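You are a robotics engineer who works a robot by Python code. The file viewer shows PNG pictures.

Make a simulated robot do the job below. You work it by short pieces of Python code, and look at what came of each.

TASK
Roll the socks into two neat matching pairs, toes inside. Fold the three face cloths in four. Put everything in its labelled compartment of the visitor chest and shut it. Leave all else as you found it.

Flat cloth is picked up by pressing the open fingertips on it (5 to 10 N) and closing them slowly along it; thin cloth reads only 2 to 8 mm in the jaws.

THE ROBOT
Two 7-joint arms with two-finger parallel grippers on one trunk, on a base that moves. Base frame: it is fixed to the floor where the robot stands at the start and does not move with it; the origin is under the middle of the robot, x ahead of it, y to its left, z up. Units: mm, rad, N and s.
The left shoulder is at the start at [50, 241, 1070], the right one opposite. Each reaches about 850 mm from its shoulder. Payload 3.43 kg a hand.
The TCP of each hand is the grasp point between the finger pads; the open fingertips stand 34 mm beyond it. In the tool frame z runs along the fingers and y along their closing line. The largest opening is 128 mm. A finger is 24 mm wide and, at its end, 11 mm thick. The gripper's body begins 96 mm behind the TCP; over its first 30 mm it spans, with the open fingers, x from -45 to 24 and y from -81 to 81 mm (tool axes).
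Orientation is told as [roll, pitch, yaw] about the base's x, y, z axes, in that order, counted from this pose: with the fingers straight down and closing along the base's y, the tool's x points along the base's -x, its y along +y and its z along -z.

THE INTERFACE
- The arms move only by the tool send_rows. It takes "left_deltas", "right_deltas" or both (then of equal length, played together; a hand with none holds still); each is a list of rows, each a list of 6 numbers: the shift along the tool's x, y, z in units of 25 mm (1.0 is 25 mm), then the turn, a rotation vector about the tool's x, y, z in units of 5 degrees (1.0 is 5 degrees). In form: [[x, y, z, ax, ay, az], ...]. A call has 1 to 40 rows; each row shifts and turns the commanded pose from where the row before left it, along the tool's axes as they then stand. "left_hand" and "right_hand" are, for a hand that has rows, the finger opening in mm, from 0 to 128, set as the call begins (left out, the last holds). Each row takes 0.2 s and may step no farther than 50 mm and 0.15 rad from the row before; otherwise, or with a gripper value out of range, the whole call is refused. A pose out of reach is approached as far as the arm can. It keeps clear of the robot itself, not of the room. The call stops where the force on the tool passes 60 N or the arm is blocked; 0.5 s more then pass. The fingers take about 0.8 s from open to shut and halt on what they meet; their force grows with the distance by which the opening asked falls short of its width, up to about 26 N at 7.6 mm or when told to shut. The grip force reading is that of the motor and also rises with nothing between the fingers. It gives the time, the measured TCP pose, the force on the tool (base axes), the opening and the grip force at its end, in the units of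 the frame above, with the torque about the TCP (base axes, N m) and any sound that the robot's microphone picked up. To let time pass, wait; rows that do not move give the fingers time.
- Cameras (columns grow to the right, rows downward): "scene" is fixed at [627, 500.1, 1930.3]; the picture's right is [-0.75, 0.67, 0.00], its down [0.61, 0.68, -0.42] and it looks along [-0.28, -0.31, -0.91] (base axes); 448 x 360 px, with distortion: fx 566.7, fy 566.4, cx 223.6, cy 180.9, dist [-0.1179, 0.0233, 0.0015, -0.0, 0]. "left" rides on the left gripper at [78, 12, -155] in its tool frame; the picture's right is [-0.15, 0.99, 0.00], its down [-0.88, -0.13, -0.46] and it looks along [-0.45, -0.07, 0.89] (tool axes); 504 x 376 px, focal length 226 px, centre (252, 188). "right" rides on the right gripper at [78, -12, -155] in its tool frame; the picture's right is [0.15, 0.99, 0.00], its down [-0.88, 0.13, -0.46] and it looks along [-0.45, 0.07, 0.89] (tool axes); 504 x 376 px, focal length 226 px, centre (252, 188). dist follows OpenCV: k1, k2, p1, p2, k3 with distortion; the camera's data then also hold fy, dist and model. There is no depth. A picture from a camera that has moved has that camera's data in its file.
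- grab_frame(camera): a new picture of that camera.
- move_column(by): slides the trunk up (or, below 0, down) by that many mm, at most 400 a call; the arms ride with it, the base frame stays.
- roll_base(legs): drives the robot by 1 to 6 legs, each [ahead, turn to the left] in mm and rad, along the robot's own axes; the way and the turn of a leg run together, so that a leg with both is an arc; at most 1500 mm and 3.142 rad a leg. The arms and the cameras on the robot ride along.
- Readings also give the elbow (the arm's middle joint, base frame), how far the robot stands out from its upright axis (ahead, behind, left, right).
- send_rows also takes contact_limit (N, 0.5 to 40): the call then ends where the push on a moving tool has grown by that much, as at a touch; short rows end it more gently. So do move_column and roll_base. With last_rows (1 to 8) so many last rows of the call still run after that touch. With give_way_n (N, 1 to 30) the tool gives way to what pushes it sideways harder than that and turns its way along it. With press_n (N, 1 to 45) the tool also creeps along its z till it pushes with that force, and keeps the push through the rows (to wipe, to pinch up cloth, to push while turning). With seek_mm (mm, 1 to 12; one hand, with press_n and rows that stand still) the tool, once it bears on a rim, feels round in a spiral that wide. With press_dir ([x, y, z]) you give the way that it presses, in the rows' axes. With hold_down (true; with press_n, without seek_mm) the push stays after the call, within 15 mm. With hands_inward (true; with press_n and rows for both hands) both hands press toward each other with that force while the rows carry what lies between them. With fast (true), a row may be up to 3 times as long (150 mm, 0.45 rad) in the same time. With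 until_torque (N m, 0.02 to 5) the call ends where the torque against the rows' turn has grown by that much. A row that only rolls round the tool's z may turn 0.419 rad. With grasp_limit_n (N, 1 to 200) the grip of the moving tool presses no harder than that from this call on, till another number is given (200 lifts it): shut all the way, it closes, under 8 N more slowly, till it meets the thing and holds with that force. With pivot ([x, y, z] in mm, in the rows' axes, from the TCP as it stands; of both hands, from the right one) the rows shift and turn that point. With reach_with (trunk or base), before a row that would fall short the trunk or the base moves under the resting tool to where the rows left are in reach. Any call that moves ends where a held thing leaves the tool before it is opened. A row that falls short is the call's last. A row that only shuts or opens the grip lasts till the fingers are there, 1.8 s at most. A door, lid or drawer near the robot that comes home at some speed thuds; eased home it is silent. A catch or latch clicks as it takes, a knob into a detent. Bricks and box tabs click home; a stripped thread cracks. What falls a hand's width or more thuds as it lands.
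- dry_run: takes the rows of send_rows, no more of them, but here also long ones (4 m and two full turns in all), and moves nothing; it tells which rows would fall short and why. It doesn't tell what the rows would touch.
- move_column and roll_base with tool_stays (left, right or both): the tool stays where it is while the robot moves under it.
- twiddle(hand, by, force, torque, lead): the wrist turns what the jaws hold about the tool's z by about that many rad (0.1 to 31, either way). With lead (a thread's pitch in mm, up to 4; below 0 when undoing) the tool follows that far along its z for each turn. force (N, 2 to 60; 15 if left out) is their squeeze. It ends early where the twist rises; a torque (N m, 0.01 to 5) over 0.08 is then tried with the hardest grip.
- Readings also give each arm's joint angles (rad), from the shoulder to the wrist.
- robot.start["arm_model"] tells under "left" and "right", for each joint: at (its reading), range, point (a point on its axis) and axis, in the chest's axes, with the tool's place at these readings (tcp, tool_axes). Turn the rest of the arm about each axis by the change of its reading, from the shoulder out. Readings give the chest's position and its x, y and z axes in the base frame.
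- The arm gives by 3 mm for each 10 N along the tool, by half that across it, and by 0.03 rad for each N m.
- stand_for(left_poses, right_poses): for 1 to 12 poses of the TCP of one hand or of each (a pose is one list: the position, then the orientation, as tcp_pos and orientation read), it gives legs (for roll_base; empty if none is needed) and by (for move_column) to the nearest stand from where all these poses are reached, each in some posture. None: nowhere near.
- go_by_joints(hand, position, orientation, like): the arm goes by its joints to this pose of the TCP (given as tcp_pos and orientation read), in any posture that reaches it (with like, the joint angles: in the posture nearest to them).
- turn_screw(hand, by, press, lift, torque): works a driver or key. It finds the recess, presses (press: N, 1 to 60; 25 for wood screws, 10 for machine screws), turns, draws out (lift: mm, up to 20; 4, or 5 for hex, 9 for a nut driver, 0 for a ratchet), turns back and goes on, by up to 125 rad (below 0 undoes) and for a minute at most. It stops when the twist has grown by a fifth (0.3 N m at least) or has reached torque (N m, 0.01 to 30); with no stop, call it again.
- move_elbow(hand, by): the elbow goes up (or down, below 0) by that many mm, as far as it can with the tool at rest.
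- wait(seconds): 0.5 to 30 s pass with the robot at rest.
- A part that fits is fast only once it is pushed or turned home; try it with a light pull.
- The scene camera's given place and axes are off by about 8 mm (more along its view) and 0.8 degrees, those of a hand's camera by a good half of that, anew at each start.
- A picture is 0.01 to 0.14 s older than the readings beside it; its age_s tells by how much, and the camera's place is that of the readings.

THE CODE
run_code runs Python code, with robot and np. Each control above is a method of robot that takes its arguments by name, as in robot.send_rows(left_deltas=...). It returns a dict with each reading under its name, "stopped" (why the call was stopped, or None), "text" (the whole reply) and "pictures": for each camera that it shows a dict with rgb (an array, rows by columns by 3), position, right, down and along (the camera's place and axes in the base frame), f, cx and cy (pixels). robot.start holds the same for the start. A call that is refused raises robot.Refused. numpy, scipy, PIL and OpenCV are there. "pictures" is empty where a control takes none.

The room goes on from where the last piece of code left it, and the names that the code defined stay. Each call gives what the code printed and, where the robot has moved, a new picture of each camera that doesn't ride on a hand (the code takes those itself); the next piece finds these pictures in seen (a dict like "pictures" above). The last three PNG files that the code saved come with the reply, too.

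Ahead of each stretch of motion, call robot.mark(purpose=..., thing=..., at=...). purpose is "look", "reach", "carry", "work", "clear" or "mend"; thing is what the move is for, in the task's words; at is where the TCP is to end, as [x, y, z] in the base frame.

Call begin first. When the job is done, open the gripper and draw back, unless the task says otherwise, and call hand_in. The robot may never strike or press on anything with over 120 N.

Request:
begin()

```text
The code runs in /workdir/runs/start0.
time: 0.0
left_tcp_pos: [327.6, 355.3, 1071.3]
left_orientation: [0.0, 0.002, 0.0]
left_contact_force: [0.0, 0.0, 0.0]
left_wrist_torque: [0.0, 0.0, 0.0]
left_finger_gap: 128.1
left_gripper_force: 0.1
left_joint angles: [0.035, 2.203, 0.386, 1.918, 2.311, -1.688, 0.508]
left_elbow: [62.0, 487.0, 1259.0]
right_tcp_pos: [372.4, 9.2, 1103.5]
right_orientation: [0.0, 0.0, 0.0]
right_contact_force: [0.0, 0.0, 0.0]
right_wrist_torque: [0.0, 0.0, 0.0]
right_finger_gap: 128.1
right_gripper_force: 0.1
right_joint angles: [2.349, 0.154, -1.681, 1.417, -0.813, 1.705, -1.869]
right_elbow: [272.0, -269.0, 1286.0]
trunk travel left (down, up): [-241.0, 160.0]
robot x, y, heading: [-2.2, 0.1, -0.0]
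stands out: [420.0, 280.0, 560.0, 330.0]
chest position: [0.0, 0.0, 1069.7]
chest axes: [[1.0, 0.0, 0.0], [0.0, 1.0, 0.0], [0.0, 0.0, 1.0]]
at 0 s; pictures: scene
```

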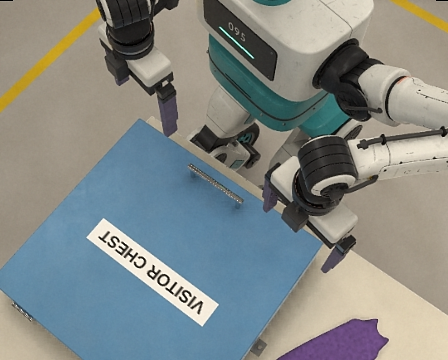

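```python
from PIL import Image
import cv2, json
print(robot.start.keys())
for k,v in robot.start.items():
    if k not in('pictures','text'): print(k, v)
def save(p,name,s=2):
    im=Image.fromarray(p['rgb']); im=im.resize((im.width*s,im.height*s),Image.LANCZOS); im.save(name)
P={}
for c in ['scene','left','right']:
    r=robot.grab_frame(camera=c)
    print(r.keys())
    p=r['pictures'][c]; P[c]=p
    print({k:v for k,v in p.items() if k!='rgb'})
    save(p,c+'.png')
```

```text
dict_keys(['stopped', 'text', 'time', 'left_tcp_pos', 'left_orientation', 'left_contact_force', 'left_wrist_torque', 'left_finger_gap', 'left_gripper_force', 'left_joint angles', 'left_elbow', 'right_tcp_pos', 'right_orientation', 'right_contact_force', 'right_wrist_torque', 'right_finger_gap', 'right_gripper_force', 'right_joint angles', 'right_elbow', 'trunk travel left (down, up)', 'robot x, y, heading', 'stands out', 'chest position', 'chest axes', 'pictures', 'arm_model'])
stopped None
time 0.0
left_tcp_pos [327.6, 355.3, 1071.3]
left_orientation [0.0, 0.002, 0.0]
left_contact_force [0.0, 0.0, 0.0]
left_wrist_torque [0.0, 0.0, 0.0]
left_finger_gap 128.1
left_gripper_force 0.1
left_joint angles [0.035, 2.203, 0.386, 1.918, 2.311, -1.688, 0.508]
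left_elbow [62.0, 487.0, 1259.0]
right_tcp_pos [372.4, 9.2, 1103.5]
right_orientation [0.0, 0.0, 0.0]
right_contact_force [0.0, 0.0, 0.0]
right_wrist_torque [0.0, 0.0, 0.0]
right_finger_gap 128.1
right_gripper_force 0.1
right_joint angles [2.349, 0.154, -1.681, 1.417, -0.813, 1.705, -1.869]
right_elbow [272.0, -269.0, 1286.0]
trunk travel left (down, up) [-241.0, 160.0]
robot x, y, heading [-2.2, 0.1, -0.0]
stands out [420.0, 280.0, 560.0, 330.0]
chest position [0.0, 0.0, 1069.7]
chest axes [[1.0, 0.0, 0.0], [0.0, 1.0, 0.0], [0.0, 0.0, 1.0]]
arm_model {'left': {'at': [0.0356, 2.20208, 0.38624, 1.91864, 2.31082, -1.68738, 0.50859], 'range': [[-1.15192, 2.96706], [-0.40143, 2.56563], [-2.56563, 2.56563], [0.03491, 2.51327], [-2.86234, 2.86234], [-2.00713, 2.00713], [-3.00197, 3.00197]], 'point': [[50.0, 176.8, 0.0], [50.0, 241.2, 0.0], [48.0, 316.2, 54.8], [61.8, 487.0, 189.6], [150.9, 454.1, 214.0], [327.8, 355.4, 237.6], [327.8, 355.4, 182.6]], 'axis': [[0.0, -1.0, 0.0], [0.9994, 0.0, 0.0355], [0.021, -0.8073, -0.5898], [0.403, 0.5467, -0.734], [-0.8673, 0.4842, -0.1156], [-0.4875, -0.8731, 0.0007], [0.0009, 0.0003, 1.0]], 'slides': [False, False, False, False, False, False, False], 'tcp': [327.6, 355.3, 1.6], 'tool_axes': [[-1.0, 0.0006, 0.0009], [0.0006, 1.0, -0.0003], [-0.0009, -0.0003, -1.0]]}, 'right': {'at': [2.34974, 0.15359, -1.68058, 1.41756, -0.8128, 1.70571, -1.86925], 'range': [[-1.15192, 2.96706], [-0.40143, 2.56563], [-2.56563, 2.56563], [0.03491, 2.51327], [-2.86234, 2.86234], [-2.00713, 2.00713], [-3.00197, 3.00197]], 'point': [[50.0, -176.7, 0.0], [50.0, -241.1, 0.0], [115.4, -255.4, 64.6], [271.7, -268.9, 215.8], [312.9, -184.0, 242.4], [372.2, 9.2, 269.8], [372.2, 9.2, 214.8]], 'axis': [[0.0, -1.0, 0.0], [0.7025, 0.0, -0.7116], [0.7033, -0.153, 0.6943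], [-0.6864, 0.1083, 0.7191], [0.2904, 0.9474, 0.1345], [-0.9561, 0.2932, -0.0007], [0.0007, -0.0001, -1.0]], 'slides': [False, False, False, False, False, False, False], 'tcp': [372.3, 9.2, 33.8], 'tool_axes': [[-1.0, -0.0009, -0.0007], [-0.0009, 1.0, -0.0001], [0.0007, -0.0001, -1.0]]}}
dict_keys(['stopped', 'text', 'taken', 'pictures'])
{'position': array([ 627. ,  500.1, 1930.3]), 'right': array([-0.7465,  0.6654,  0.    ]), 'down': array([ 0.6051,  0.6787, -0.4162]), 'along': array([-0.277 , -0.3107, -0.9093]), 'f': 566.7, 'cx': 223.6, 'cy': 180.9, 'fy': 566.4, 'dist': array([-0.1179,  0.0233,  0.0015, -0.    ,  0.    ]), 'model': 'radial', 'age_s': 0.044}
dict_keys(['stopped', 'text', 'taken', 'pictures'])
{'position': array([ 250.8,  367.2, 1226.3]), 'right': array([1.473e-01, 9.891e-01, 2.000e-04]), 'down': array([ 0.8813, -0.1314,  0.4538]), 'along': array([ 0.4489, -0.0666, -0.891 ]), 'f': 226.2, 'cx': 252.0, 'cy': 188.0, 'age_s': 0.023}
dict_keys(['stopped', 'text', 'taken', 'pictures'])
{'position': array([ 294.5,   -2. , 1258.5]), 'right': array([-1.469e-01,  9.891e-01,  7.000e-04]), 'down': array([0.8806, 0.1305, 0.4556]), 'along': array([ 0.4506,  0.0675, -0.8902]), 'f': 226.2, 'cx': 252.0, 'cy': 188.0, 'age_s': 0.037}
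at 0 s; pictures: scene.png, left.png, right.png
```

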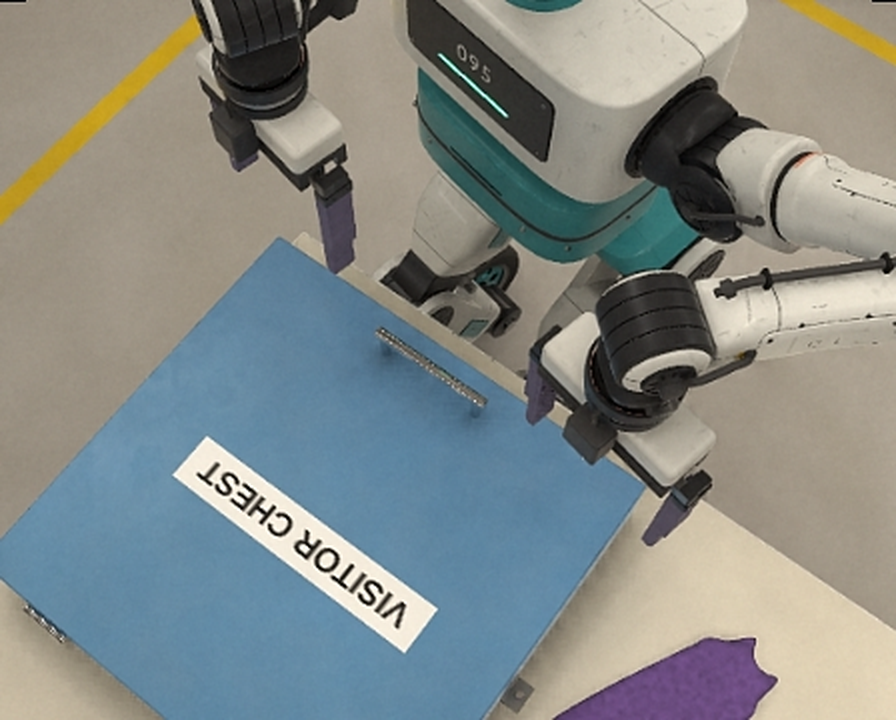

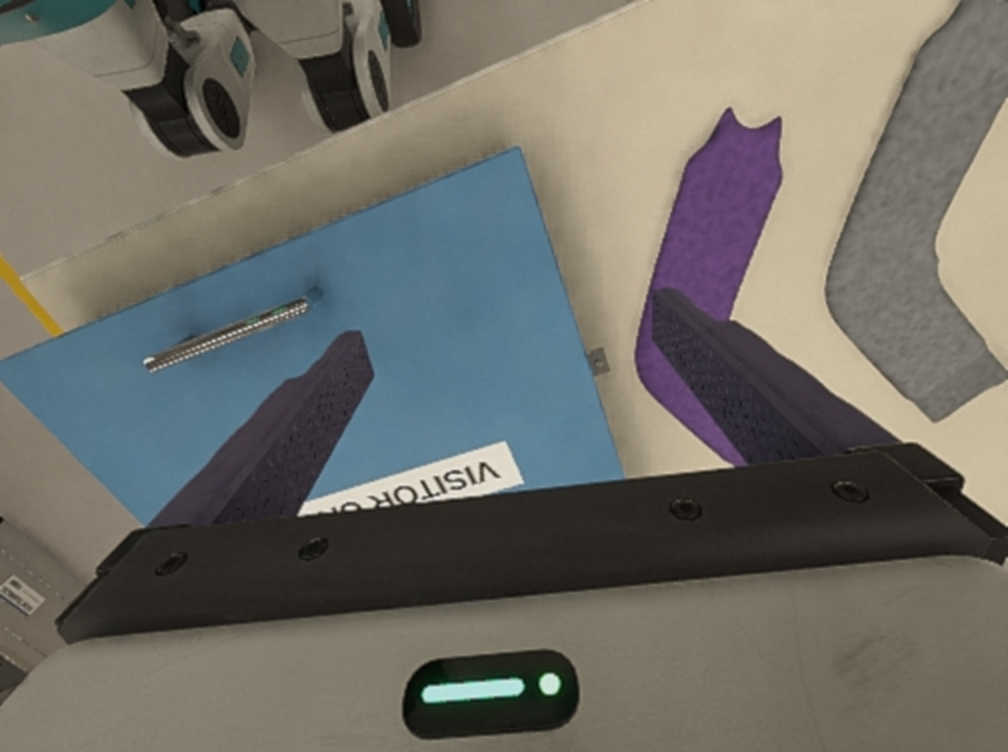

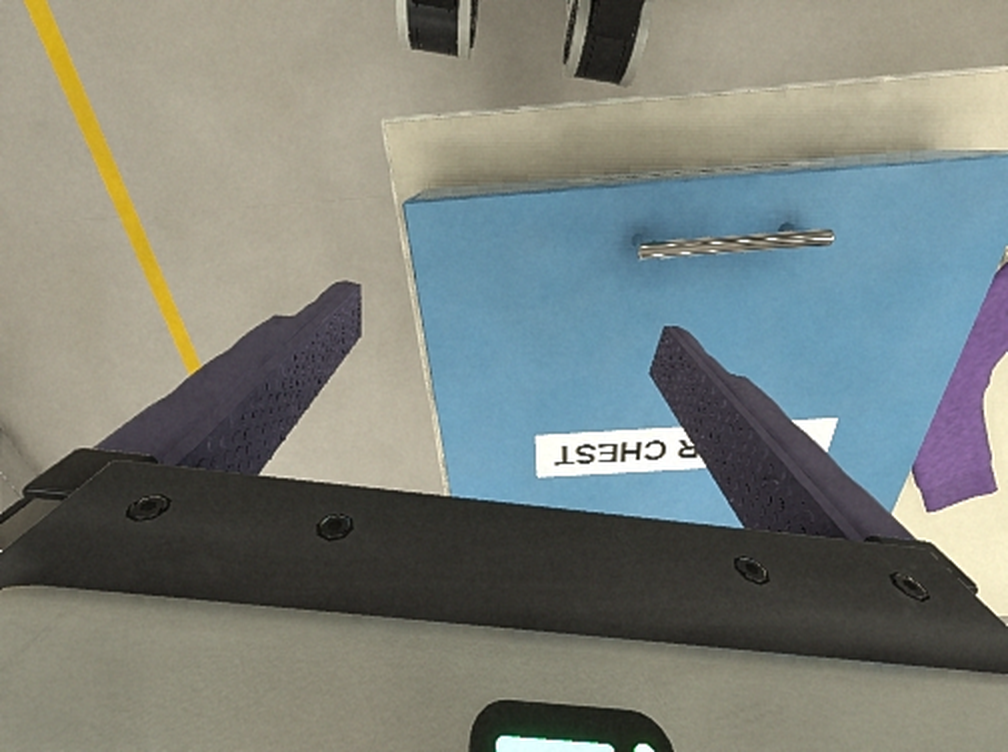

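```python
from scipy.spatial.transform import Rotation as Rot
np.set_printoptions(precision=1,suppress=True,linewidth=150)
def ray(p,u,v):
    if 'dist' in p:
        K=np.array([[p['f'],0,p['cx']],[0,p['fy'],p['cy']],[0,0,1]])
        x,y=cv2.undistortPoints(np.array([[[u,v]]],float),K,np.array(p['dist'],float))[0,0]
    else:
        x,y=(u-p['cx'])/p['f'],(v-p['cy'])/p['f']
    d=np.array(p['along'])+x*np.array(p['right'])+y*np.array(p['down'])
    return np.array(p['position'],float),d/np.linalg.norm(d)
def onz(p,u,v,z):
    o,d=ray(p,u,v); return o+d*(z-o[2])/d[2]
def tri(*obs):
    A=np.zeros((3,3));b=np.zeros(3);rs=[]
    for p,u,v in obs:
        o,d=ray(p,u,v);M=np.eye(3)-np.outer(d,d);A+=M;b+=M@o;rs.append((o,M))
    x=np.linalg.solve(A,b)
    return x,[round(float(np.linalg.norm(M@(x-o))),1) for o,M in rs]
def proj(p,X):
    X=np.atleast_2d(np.array(X,float))-p['position']
    z=X@p['along'];x=X@p['right']/z;y=X@p['down']/z
    if 'dist' in p:
        k1,k2,p1,p2,k3=p['dist'];r2=x*x+y*y;s=1+k1*r2+k2*r2*r2
        x,y=x*s+2*p1*x*y+p2*(r2+2*x*x),y*s+p1*(r2+2*y*y)+2*p2*x*y
    return np.stack([p['cx']+p['f']*x,p['cy']+p.get('fy',p['f'])*y],1),z
S,L,R=P['scene'],P['left'],P['right']
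h=lambda p,u,v:(p,u/2-.25,v/2-.25)
print('lid near right',tri(h(S,279,238),h(R,405,203)))
print('lid near left',tri(h(S,646,484),h(L,520,147)))
print('table corner',tri(h(S,303,232),h(R,383,121),h(L,20,277)))
print('handle r',tri(h(S,378,332),h(R,640,252),h(L,146,365)))
print('handle l',tri(h(S,485,404),h(R,834,237),h(L,308,303)))
print('sock toe',tri(h(S,755,638),h(L,729,108)),tri(h(S,777,680),h(L,780,117)))
print('bracket',tri(h(S,518,694),h(L,598,361)))
print('label',tri(h(S,207,436),h(R,535,435)),tri(h(S,438,609),h(R,838,418),h(L,505,442)))
```

```text
lid near right (array([347. , -73.3, 901.2]), [5.5, 5.5])
lid near left (array([254.4, 373.4, 898.1]), [4.0, 4.0])
table corner (array([ 293.7, -118.1,  791.6]), [8.2, 5.8, 2.8])
handle r (array([349.9,  97. , 940.3]), [6.4, 5.4, 1.5])
handle l (array([322.4, 223.7, 942. ]), [8.2, 6.7, 3.2])
sock toe (array([253.3, 547. , 804.4]), [3.8, 3.8]) (array([266.1, 590.5, 800.2]), [4.0, 4.0])
bracket (array([466. , 429.9, 795.6]), [5.3, 5.3])
label (array([537.3,  57.9, 902.7]), [6.9, 6.9]) (array([478.1, 332.8, 902.6]), [8.7, 7.5, 1.5])
at 0 s; pictures: none, as the robot has not moved
```

```python
from PIL import ImageDraw
def topview(p,z,x0,x1,y0,y1,s=1.0,grid=100,name=None):
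    # up = +x, left=+y
    H=int((x1-x0)*s);W=int((y1-y0)*s)
    xs=x1-(np.arange(H)+.5)/s; ys=y1-(np.arange(W)+.5)/s
    X,Y=np.meshgrid(xs,ys,indexing='ij')
    uv,zz=proj(p,np.stack([X.ravel(),Y.ravel(),np.full(X.size,z)],1))
    uv[zz<1]=-10
    im=cv2.remap(p['rgb'],uv[:,0].reshape(H,W).astype('f'),uv[:,1].reshape(H,W).astype('f'),cv2.INTER_CUBIC)
    I=Image.fromarray(im);d=ImageDraw.Draw(I)
    if grid:
        for x in range(int(np.ceil(x0/grid))*grid,int(x1),grid):
            d.line([(0,(x1-x)*s),(W,(x1-x)*s)],fill=(255,255,0));d.text((2,(x1-x)*s),str(x),fill=(255,0,0))
        for y in range(int(np.ceil(y0/grid))*grid,int(y1),grid):
            d.line([((y1-y)*s,0),((y1-y)*s,H)],fill=(255,255,0));d.text(((y1-y)*s+2,2),str(y),fill=(255,0,0))
    if name:I.save(name)
    return I
topview(L,797,-100,900,-300,1200,.8,name='a.png');topview(S,900,100,900,-200,700,1,name='b.png')
```

```text
at 0 s; pictures: a.png, b.png
```

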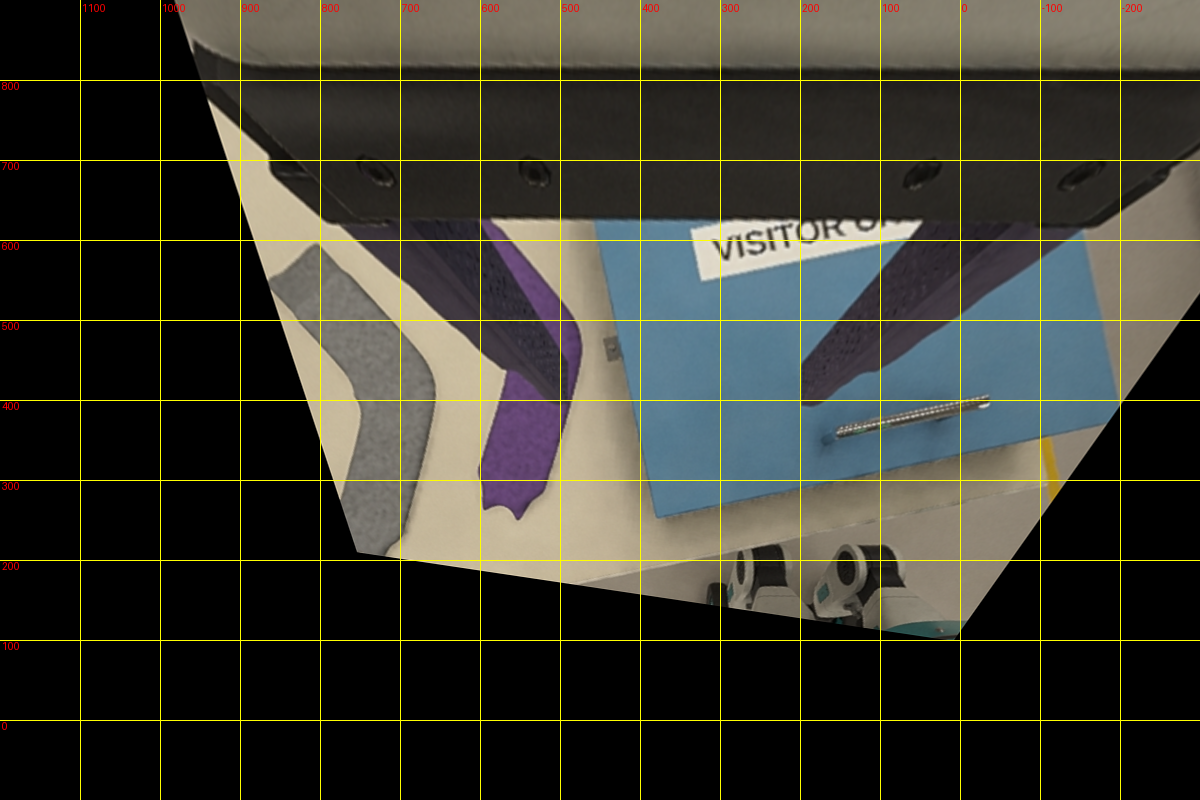

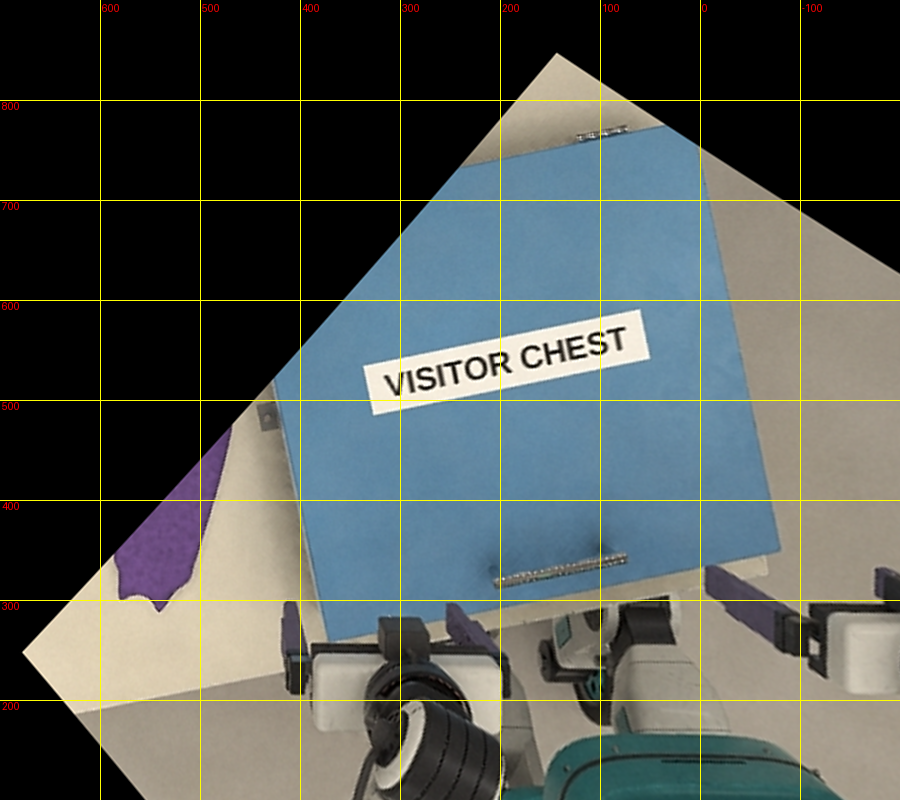

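```python
R0=np.diag([-1.,1,-1])
def Rm(o): return Rot.from_euler('xyz',o).as_matrix()@R0
def Om(R): return Rot.from_matrix(R@R0.T).as_euler('xyz')
ST=dict(robot.start)
def upd(r):
    global ST
    for k,v in r.items():
        if k not in ('pictures',): ST[k]=v
    return r
def pose(h): return np.array(ST[h+'_tcp_pos'],float),Rm(ST[h+'_orientation'])
def brief(r=None):
    r=r or ST
    print('t',r.get('time'),'stopped',r.get('stopped'))
    for h in('left','right'):
        print(' ',h,r[h+'_tcp_pos'],r[h+'_orientation'],'F',r[h+'_contact_force'],'gap',r[h+'_finger_gap'],'g',r[h+'_gripper_force'])
    extra=[l for l in r['text'].split('\n') if not any(l.startswith(k) for k in ('time','left_','right_','trunk travel','robot x','stands out','chest '))]
    if extra: print('  ',' | '.join(extra))
def to_rows(start,poses):
    p,R=start;rows=[]
    for q,Q in poses:
        d=R.T@(np.array(q)-p);w=Rot.from_matrix(R.T@Q).as_rotvec()
        rows.append([float(x) for x in list(d/25)+list(np.degrees(w)/5)]);p,R=np.array(q,float),Q
    return rows
def densify(start,wps,blend=0):
    pts=[start]+[(np.array(p,float),R) for p,R in wps]
    out=[pts[0]]
    for (p,R),(q,Q) in zip(pts[:-1],pts[1:]):
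        w=Rot.from_matrix(R.T@Q).as_rotvec()
        n=max(1,int(np.ceil(max(np.linalg.norm(q-p)/2,np.linalg.norm(w)/.006))))
        for i in range(1,n+1): out.append((p+(q-p)*i/n,R@Rot.from_rotvec(w*i/n).as_matrix()))
    if blend:
        k=int(blend/2);Pp=np.array([o[0] for o in out]);N=len(Pp);Q=Pp.copy()
        for i in range(N):
            m=min(k,i,N-1-i);Q[i]=Pp[i-m:i+m+1].mean(0)
        out=[(Q[i],out[i][1]) for i in range(N)]
    return out
def sample(dense,step=40,rstep=.12,n=None,ease=True):
    c=[0]
    for (p,R),(q,Q) in zip(dense[:-1],dense[1:]):
        c.append(c[-1]+max(np.linalg.norm(q-p)/step,np.linalg.norm(Rot.from_matrix(R.T@Q).as_rotvec())/rstep,1e-9))
    c=np.array(c);T=c[-1]
    if n is None: n=max(1,int(np.ceil(T+(1 if ease and T>2 else 0))))
    wts=np.ones(n)
    if ease and n>=4: wts[0]=wts[-1]=.5
    s=np.cumsum(wts)/wts.sum()*T;out=[]
    for x in s:
        i=min(max(np.searchsorted(c,x),1),len(c)-1);f=min(1,(x-c[i-1])/(c[i]-c[i-1]))
        (p,R),(q,Q)=dense[i-1],dense[i]
        out.append((p+(q-p)*f,R@Rot.from_rotvec(Rot.from_matrix(R.T@Q).as_rotvec()*f).as_matrix()))
    return out
def plan(L=None,Rr=None,step=40,rstep=.12,blend=40,ease=True,starts=None):
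    W={h:w for h,w in(('left',L),('right',Rr)) if w}
    S0={h:(starts or {}).get(h) or pose(h) for h in W}
    D={h:densify(S0[h],W[h],blend) for h in W}
    n=max(len(sample(D[h],step,rstep,None,ease)) for h in W)
    return {h+'_deltas':to_rows(S0[h],sample(D[h],step,rstep,n,ease)) for h in W}
def go(L=None,Rr=None,step=40,rstep=.12,blend=40,ease=True,hold=0,starts=None,quiet=False,**kw):
    a=plan(L,Rr,step,rstep,blend,ease,starts)
    for k in a: a[k]+= [[0.]*6]*hold
    n=len(next(iter(a.values())))
    for i in range(0,n,40):
        r=upd(robot.send_rows(**{k:v[i:i+40] for k,v in a.items()},**kw))
        if r['stopped']: break
    if not quiet or r['stopped']: brief(r)
    return r
def dry(L=None,Rr=None,step=40,rstep=.12,blend=40,starts=None):
    a=plan(L,Rr,step,rstep,blend,True,starts)
    r=robot.dry_run(**a);print(r['text']);return r
def snap(c,name=None,s=2):
    p=robot.grab_frame(camera=c)['pictures'][c]
    if name: save(p,name,s)
    return p
tgt=([330,680,1250],Rm([.45,0,.2]))
dry(L=[tgt])
```

```text
every row is in reach
at 0 s; pictures: scene
```

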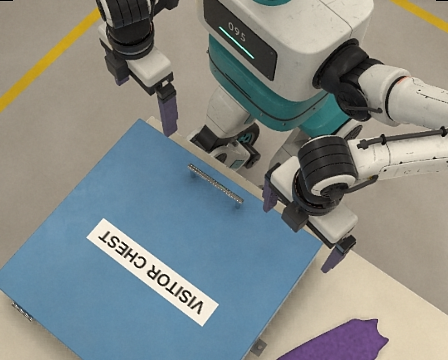

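```python
robot.mark(purpose='look',thing='socks and face cloths on the table',at=tgt[0])
go(L=[tgt])
L1=snap('left','left.png')
topview(L1,797,-300,1000,200,2200,.7,name='a.png')
```

```text
t 2.6 stopped None
  left [329.5, 679.0, 1249.5] [0.45, 0.0, 0.201] F [-0.6, 0.1, 0.0] gap 128.1 g 0.0
  right [372.6, 9.2, 1103.5] [0.0, -0.002, 0.0] F [0.5, -0.2, 0.6] gap 128.1 g 0.1
   left joints allow a turn about the tool's z of: [2.443, -3.491]
at 3 s; pictures: scene, left.png, a.png
```

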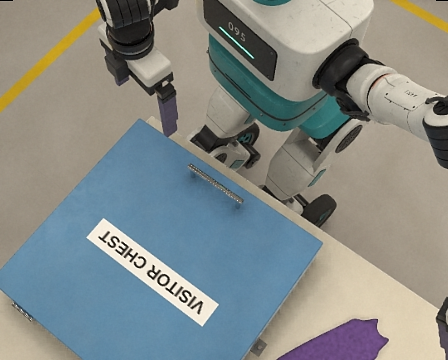

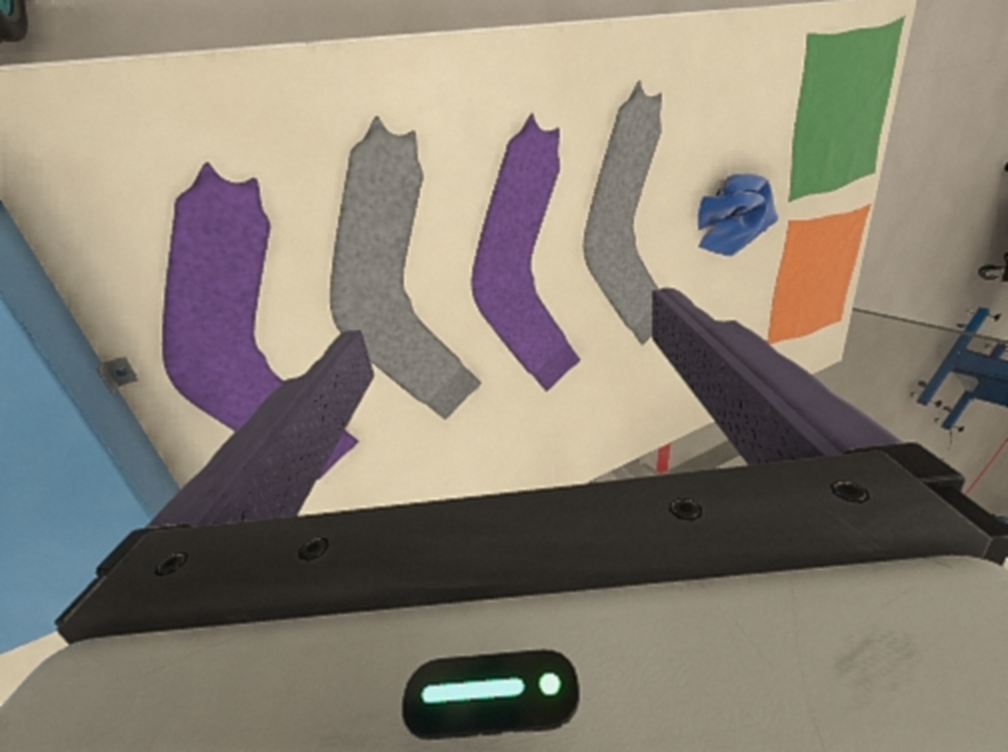

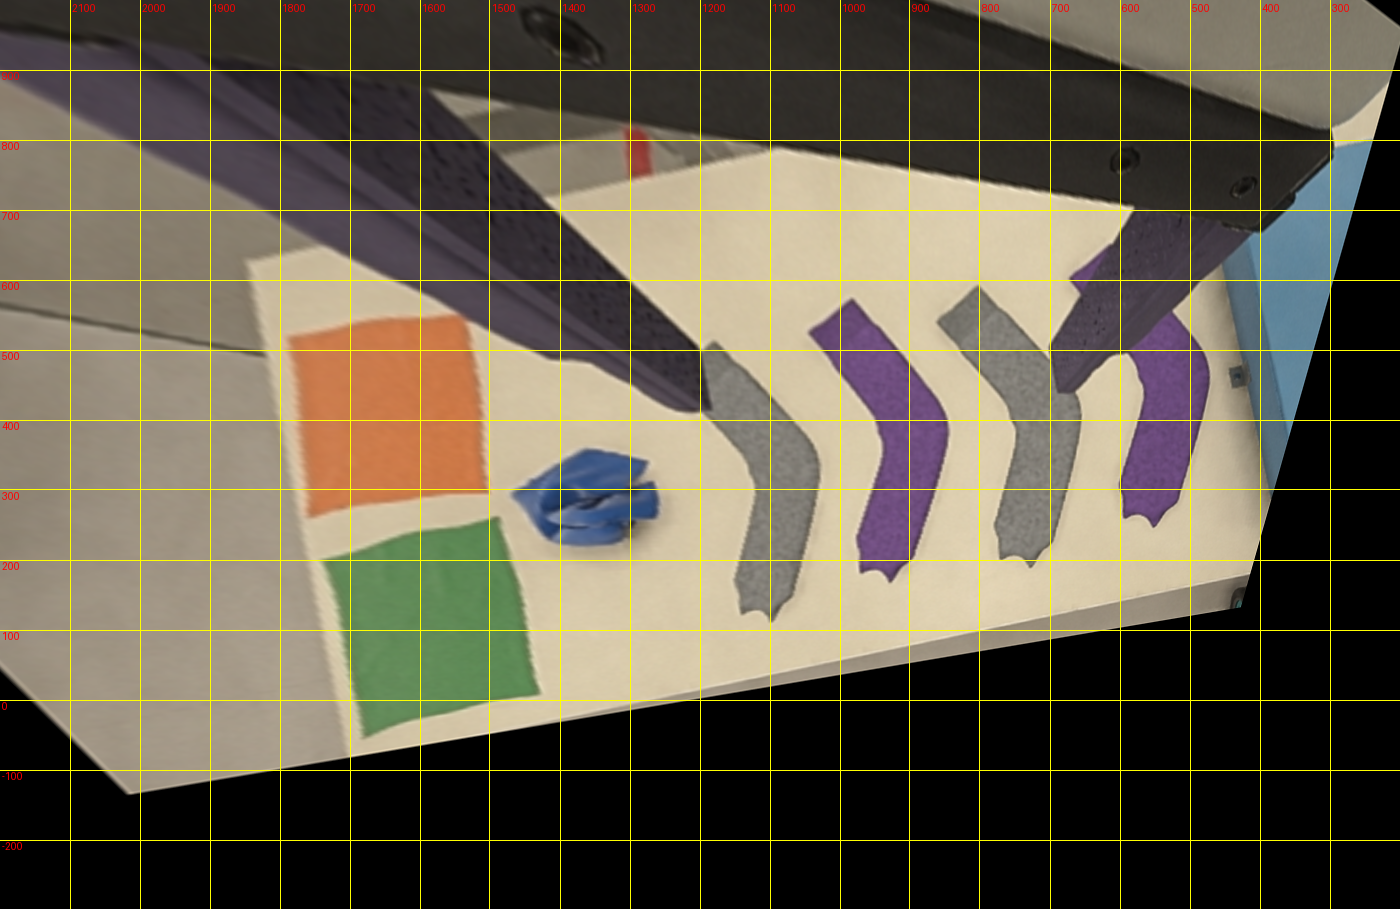

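```python
import time
h=lambda p,u,v:(p,u/2-.25,v/2-.25)
print('toe',tri(h(L,729,108),h(L1,207,163)),tri(h(L,780,117),h(L1,258,179)))
print('grey cuff',tri(h(L,935,422),h(L1,446,418)))
print('bracket',tri(h(L,598,361),h(L1,120,373)))
S1=seen['scene']
for nm,(u,v) in dict(bar=(237,43),slot=(238,86),pelvis=(240,108)).items():
    o,d=ray(S1,u,v);print(nm,o+d*(-o[1]/d[1]))
for p,u,v in [h(R,383,121),h(R,1000,68),h(L,20,277),h(L,650,2),h(L1,2,67),h(L1,830,2),h(L1,842,361),h(L1,915,2),h(L1,590,481)]:
    print(onz(p,u,v,797))
for u,v in[(139,119),(323,241),(1,283),(80,359),(14,304),(32,320)]: print(onz(S1,u,v,900))
Image.fromarray(S1['rgb']).resize((448*3,360*3),Image.LANCZOS).save('a.png')
Image.fromarray(L1['rgb'][0:250,60:480]).resize((420*3,250*3),Image.LANCZOS).save('b.png')
```

```text
toe (array([248.9, 552.2, 799.2]), [1.5, 1.5]) (array([261.9, 596.6, 794.3]), [1.3, 1.3])
grey cuff (array([592.4, 804.2, 797.4]), [1.9, 1.9])
bracket (array([460.6, 433.4, 803.9]), [0.5, 0.5])
bar [ 146.5    0.  1055.6]
slot [139.2  -0.  901.4]
pelvis [129.9   0.  801.3]
[ 291.6 -111.3  797. ]
[175.  406.3 797. ]
[ 293. -108.  797.]
[171.7 489.3 797. ]
[180.8 415.3 797. ]
[ -39.5 1467.   797. ]
[ 630.1 1853.1  797. ]
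[ -78.5 1700.2  797. ]
[ 786.8 1099.7  797. ]
[350.8 -78.5 900. ]
[255.3 369.2 900. ]
[767.   26.7 900. ]
[735.1 238.  900. ]
[770.2  76.7 900. ]
[761.2 123.6 900. ]
at 3 s; pictures: a.png, b.png
```

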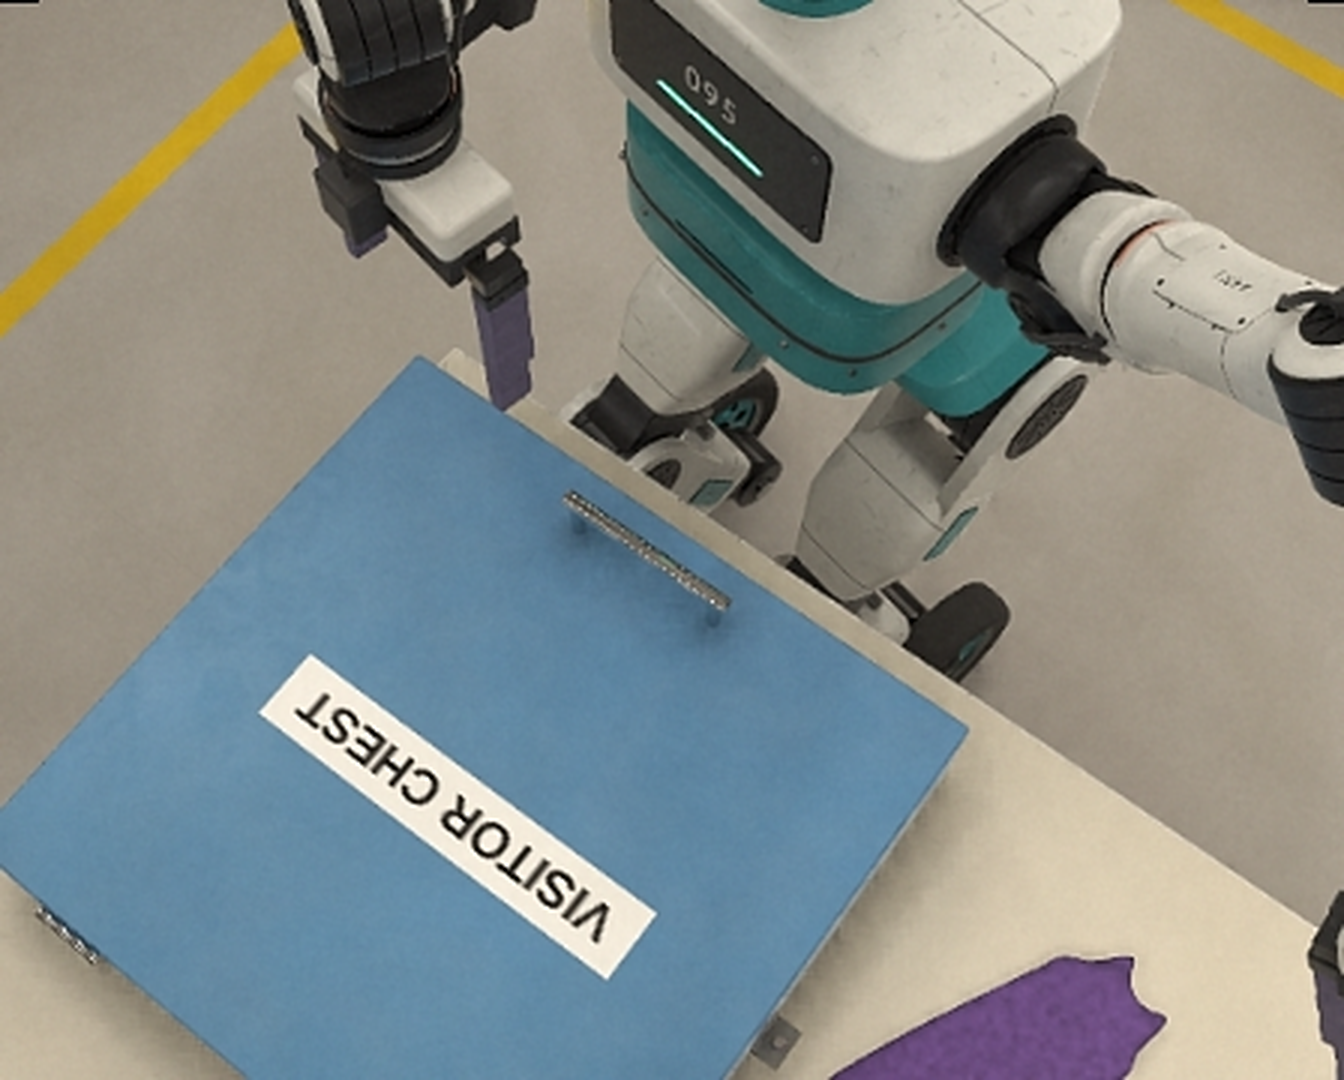

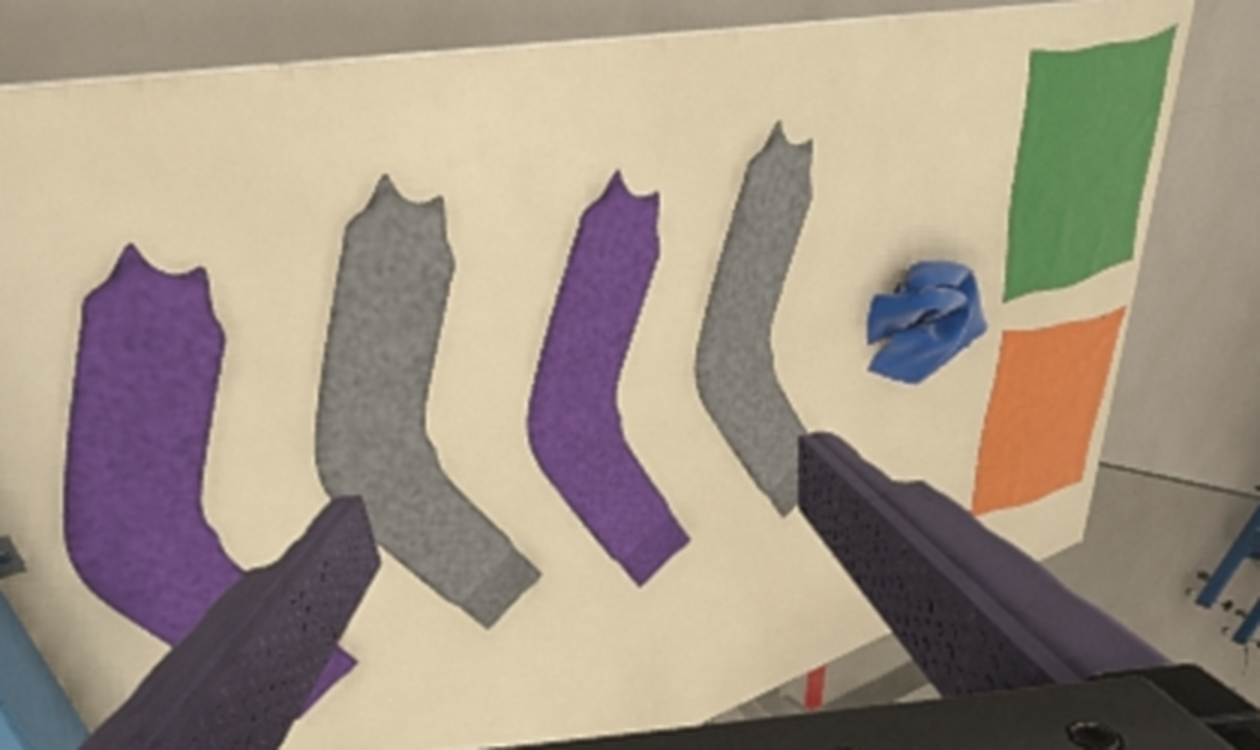

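```python
TH=np.radians(11.6);O=np.array([292.,-110,0]);EU=np.array([np.cos(TH),np.sin(TH),0]);EV=np.array([-np.sin(TH),np.cos(TH),0]);EZ=np.array([0,0,1.])
RT=np.stack([EU,EV,EZ],1)
def B(u,v,z): return O+RT@np.array([u,v,z],float)
def T(p): return RT.T@(np.array(p,float)-O)
def rot(axis,deg): return Rot.from_rotvec(np.array(axis,float)/np.linalg.norm(axis)*np.radians(deg)).as_matrix()
def Rt(yaw=0,pitch=0,roll=0):
    "table-frame orientation: yaw about z first, then tilt: pitch>0 fingers point to +u, roll>0 fingers point to +v"
    return rot(EU,roll)@rot(EV,-pitch)@rot(EZ,yaw+np.degrees(TH))@R0
def tv(p,z,u0,u1,v0,v1,s=1.0,grid=50,name=None,marks=None,gamma=None):
    H=int((u1-u0)*s);W=int((v1-v0)*s)
    us=u1-(np.arange(H)+.5)/s; vs=v1-(np.arange(W)+.5)/s
    U,V=np.meshgrid(us,vs,indexing='ij')
    X=O+np.stack([U.ravel(),V.ravel(),np.full(U.size,z)],1)@RT.T
    uv,zz=proj(p,X);uv[zz<1]=-10
    im=cv2.remap(p['rgb'],uv[:,0].reshape(H,W).astype('f'),uv[:,1].reshape(H,W).astype('f'),cv2.INTER_CUBIC)
    if not grid and not name: return im
    ov=Image.fromarray(im.copy());d=ImageDraw.Draw(ov)
    if grid:
        for x in range(int(np.ceil(u0/grid))*grid,int(u1),grid): d.line([(0,(u1-x)*s),(W,(u1-x)*s)],fill=(0,255,255))
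        for y in range(int(np.ceil(v0/grid))*grid,int(v1),grid): d.line([((v1-y)*s,0),((v1-y)*s,H)],fill=(0,255,255))
    I=Image.blend(Image.fromarray(im),ov,.35);d=ImageDraw.Draw(I)
    if grid:
        for x in range(int(np.ceil(u0/grid))*grid,int(u1),grid): d.text((2,(u1-x)*s),str(x),fill=(255,0,0))
        for y in range(int(np.ceil(v0/grid))*grid,int(v1),grid): d.text(((v1-y)*s+2,2),str(y),fill=(255,0,0))
    for m in marks or []:
        x,y=(v1-m[1])*s,(u1-m[0])*s;d.ellipse([x-3,y-3,x+3,y+3],outline=(255,0,0))
    if name:I.save(name)
    return I
print(T([350,97,940]),T([322.4,223.7,942]))
HG=np.array([508.,897]);HB=np.array([98.,941])
def lidpose(th,phi,v=268,back=16):
    d=HB-HG;c,s=np.cos(np.radians(th)),np.sin(np.radians(th))
    u=HG[0]+d[0]*c+d[1]*s;z=HG[1]-d[0]*s+d[1]*c
    R=Rt(-90,90-phi)
    return B(u,v,z)-R[:,2]*back,R
pre=(B(98,268,1030),Rt(-90))
park=(np.array([330,-270,1100.]),Rt(0))
dry(L=[pre],Rr=[park])
phi=lambda th:np.interp(th,[0,35,75,90],[90,70,65,80])
dry(L=[pre,lidpose(0,90)]+[lidpose(t,phi(t)) for t in range(5,80,5)],Rr=[park],step=48,rstep=.14)
tv(L1,797,-50,800,400,2000,.85,100,'a.png')
```

```text
[ 98.4 191.1 940. ] [ 96.9 320.8 942. ]
every row is in reach
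left hand would fall short: row 20, 21, 22, 23, 24, 25 (row 20: joint 2 at its end (1 is at the shoulder); short by 38.0 mm and 0.017 rad; the last pose is in reach with the trunk moved by 150.0 mm; with reach_with the robot looks for a place from which the rows are in reach)
at 3 s; pictures: scene, a.png
```

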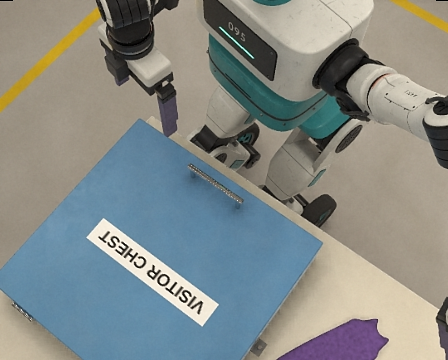

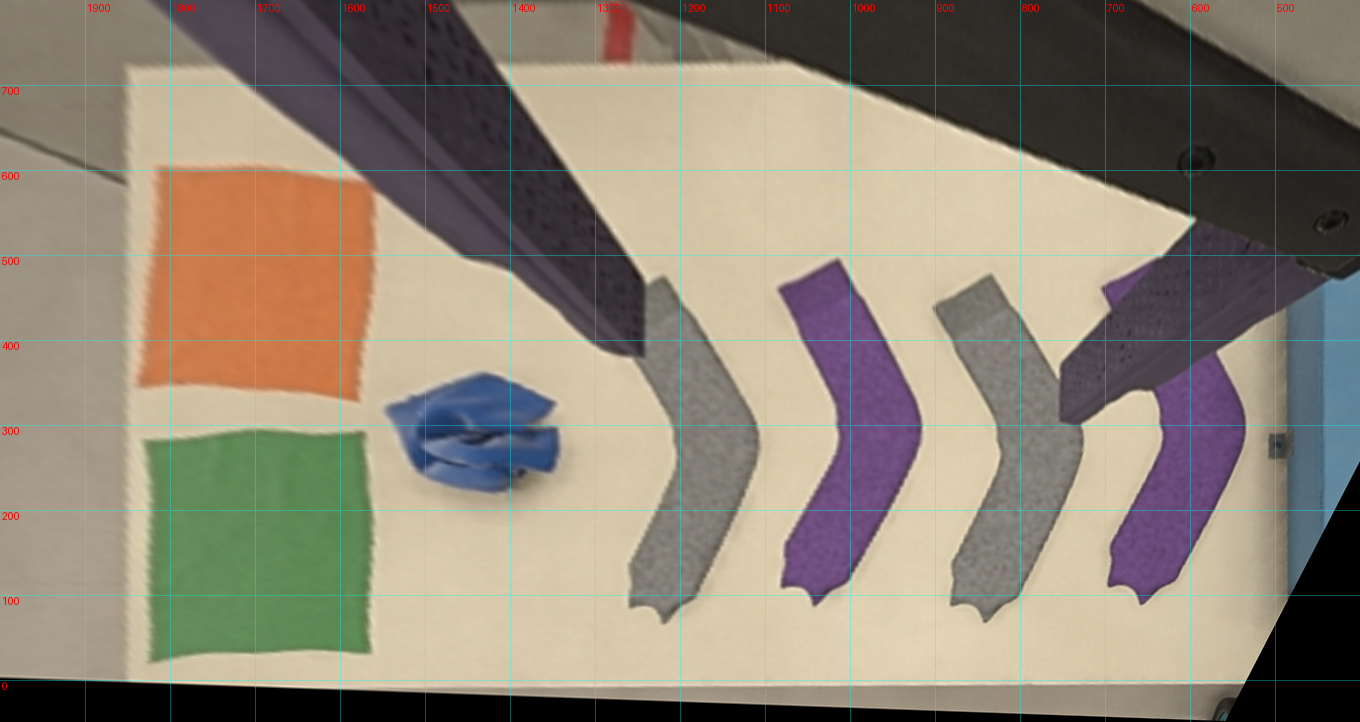

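```python
robot.mark(purpose='reach',thing='handle of the visitor chest',at=list(lidpose(0,90)[0]))
brief(upd(robot.move_column(by=150,tool_stays='both')))
t0=time.time()
go(L=[(B(140,400,1130),Rt(-60)),pre],Rr=[park],left_hand=50,step=48,rstep=.14)
print(time.time()-t0)
L2=snap('left','left.png');R2=snap('right','right.png')
```

```text
t 5.4 stopped None
  left [330.3, 680.0, 1249.4] [0.454, -0.002, 0.201] F [0.5, 0.7, 1.2] gap 128.1 g 0.1
  right [372.2, 8.9, 1102.8] [-0.002, 0.0, 0.002] F [0.2, 1.2, -0.5] gap 128.1 g 0.2
t 8.5 stopped None
  left [332.8, 171.4, 1033.2] [-0.003, -0.004, -1.367] F [-1.1, 1.2, 1.7] gap 49.8 g 0.0
  right [329.6, -269.9, 1099.7] [0.002, -0.005, 0.197] F [0.8, 0.2, 0.5] gap 128.1 g 0.0
   left joints allow a turn about the tool's z of: [2.967, -3.142] | right joints allow a turn about the tool's z of: [5.411, -0.698]
0.7928292751312256
at 8 s; pictures: scene, left.png, right.png
```

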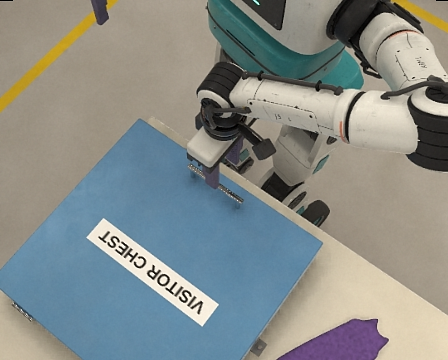

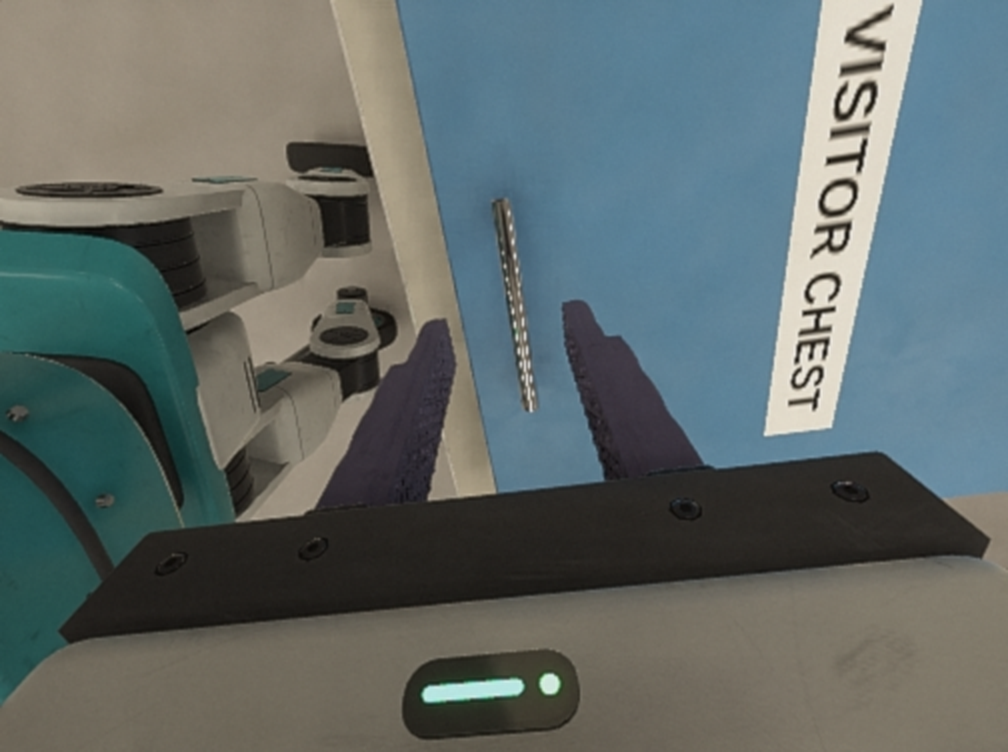

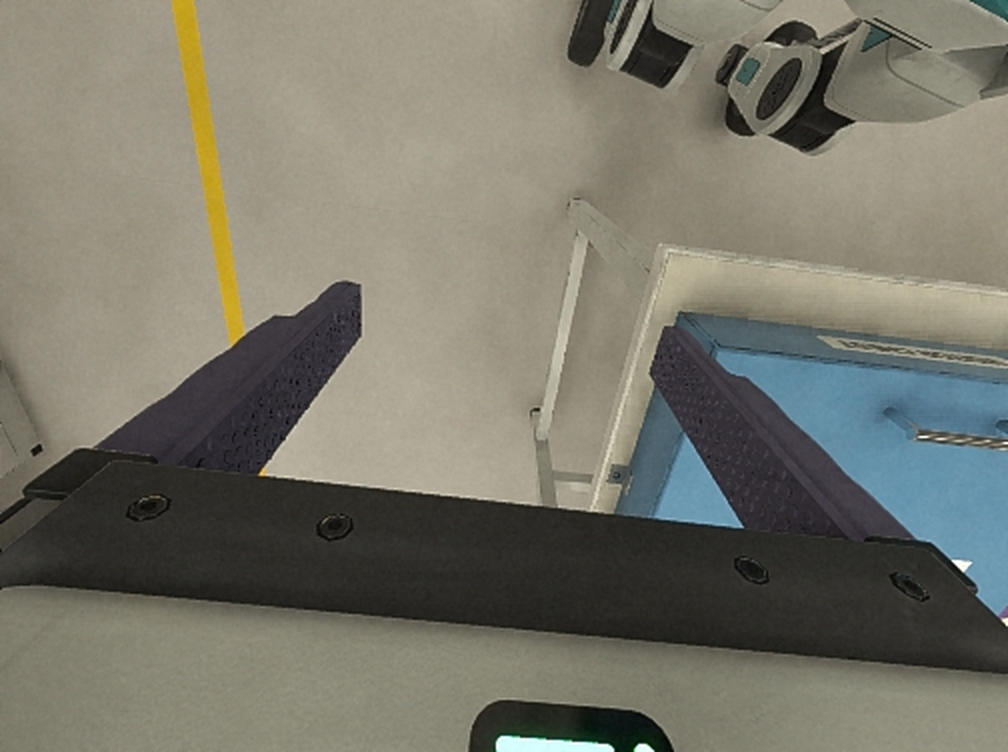

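```python
for o in [(h(R,640,252),h(L,146,365),h(L2,531,410),h(R2,915,435)),(h(R,834,237),h(L,308,303),h(L2,500,201)),(h(L,146,365),h(L2,531,410)),(h(L,308,303),h(L2,500,201)),(h(R,405,203),h(R2,716,350)),(h(R,383,121),h(R2,661,244))]:
    x,e=tri(*o);print(T(x),e)
print(T(onz(L2,400/2,2,900)),T(onz(L2,495/2,490/2,900)))
print(ST['left_joint angles'],ST['chest position'],ST['robot x, y, heading'],ST['stands out'])
```

```text
[ 97.1 195.3 941.6] [2.1, 0.8, 6.0, 4.6]
[ 97.1 323.3 942.4] [5.6, 1.1, 5.8]
[100.8 187.4 933. ] [2.3, 2.3]
[100.4 318.4 929.8] [1.5, 1.5]
[ 58.3  29.  896.9] [0.5, 0.5]
[ -3.5  -3.8 782.8] [2.1, 2.1]
[ 65.2 414.7 900. ] [ 64.   95.5 900. ]
[-0.764, 2.445, 0.871, 2.264, 1.991, -1.129, -0.112] [0.1, -0.0, 1219.6] [-2.2, 0.1, -0.0] [400.0, 280.0, 500.0, 580.0]
at 8 s; pictures: none, as the robot has not moved
```

```python
HG=np.array([509.,892]);HB=np.array([99.,936])
def lidpose(th,phi,v=262,back=14):
    d=HB-HG;c,s=np.cos(np.radians(th)),np.sin(np.radians(th))
    u=HG[0]+d[0]*c+d[1]*s;z=HG[1]-d[0]*s+d[1]*c
    R=Rt(-90,90-phi)
    return B(u,v,z)-R[:,2]*back,R
go(L=[lidpose(0,90)],step=30)
r=upd(robot.send_rows(left_deltas=[[0]*6]*3,left_hand=0));brief(r)
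print(T(pose('left')[0]))
L3=snap('left','left.png')
```

```text
t 9.8 stopped None
  left [336.2, 166.3, 949.7] [0.0, -0.002, -1.372] F [-0.1, 0.5, 1.8] gap 49.8 g 0.1
  right [329.5, -269.8, 1099.8] [0.0, -0.005, 0.197] F [1.1, 0.4, 1.1] gap 128.1 g 0.0
   left joints allow a turn about the tool's z of: [2.967, -2.967]
t 11.1 stopped None
  left [338.4, 166.9, 949.8] [0.004, -0.002, -1.363] F [1.5, 1.0, 1.0] gap 11.7 g 25.9
  right [329.9, -269.6, 1099.7] [0.0, -0.004, 0.197] F [0.5, 0.6, 1.3] gap 128.1 g 0.1
   left joints allow a turn about the tool's z of: [2.967, -2.967]
[101.1 261.9 949.8]
at 11 s; pictures: scene, left.png
```

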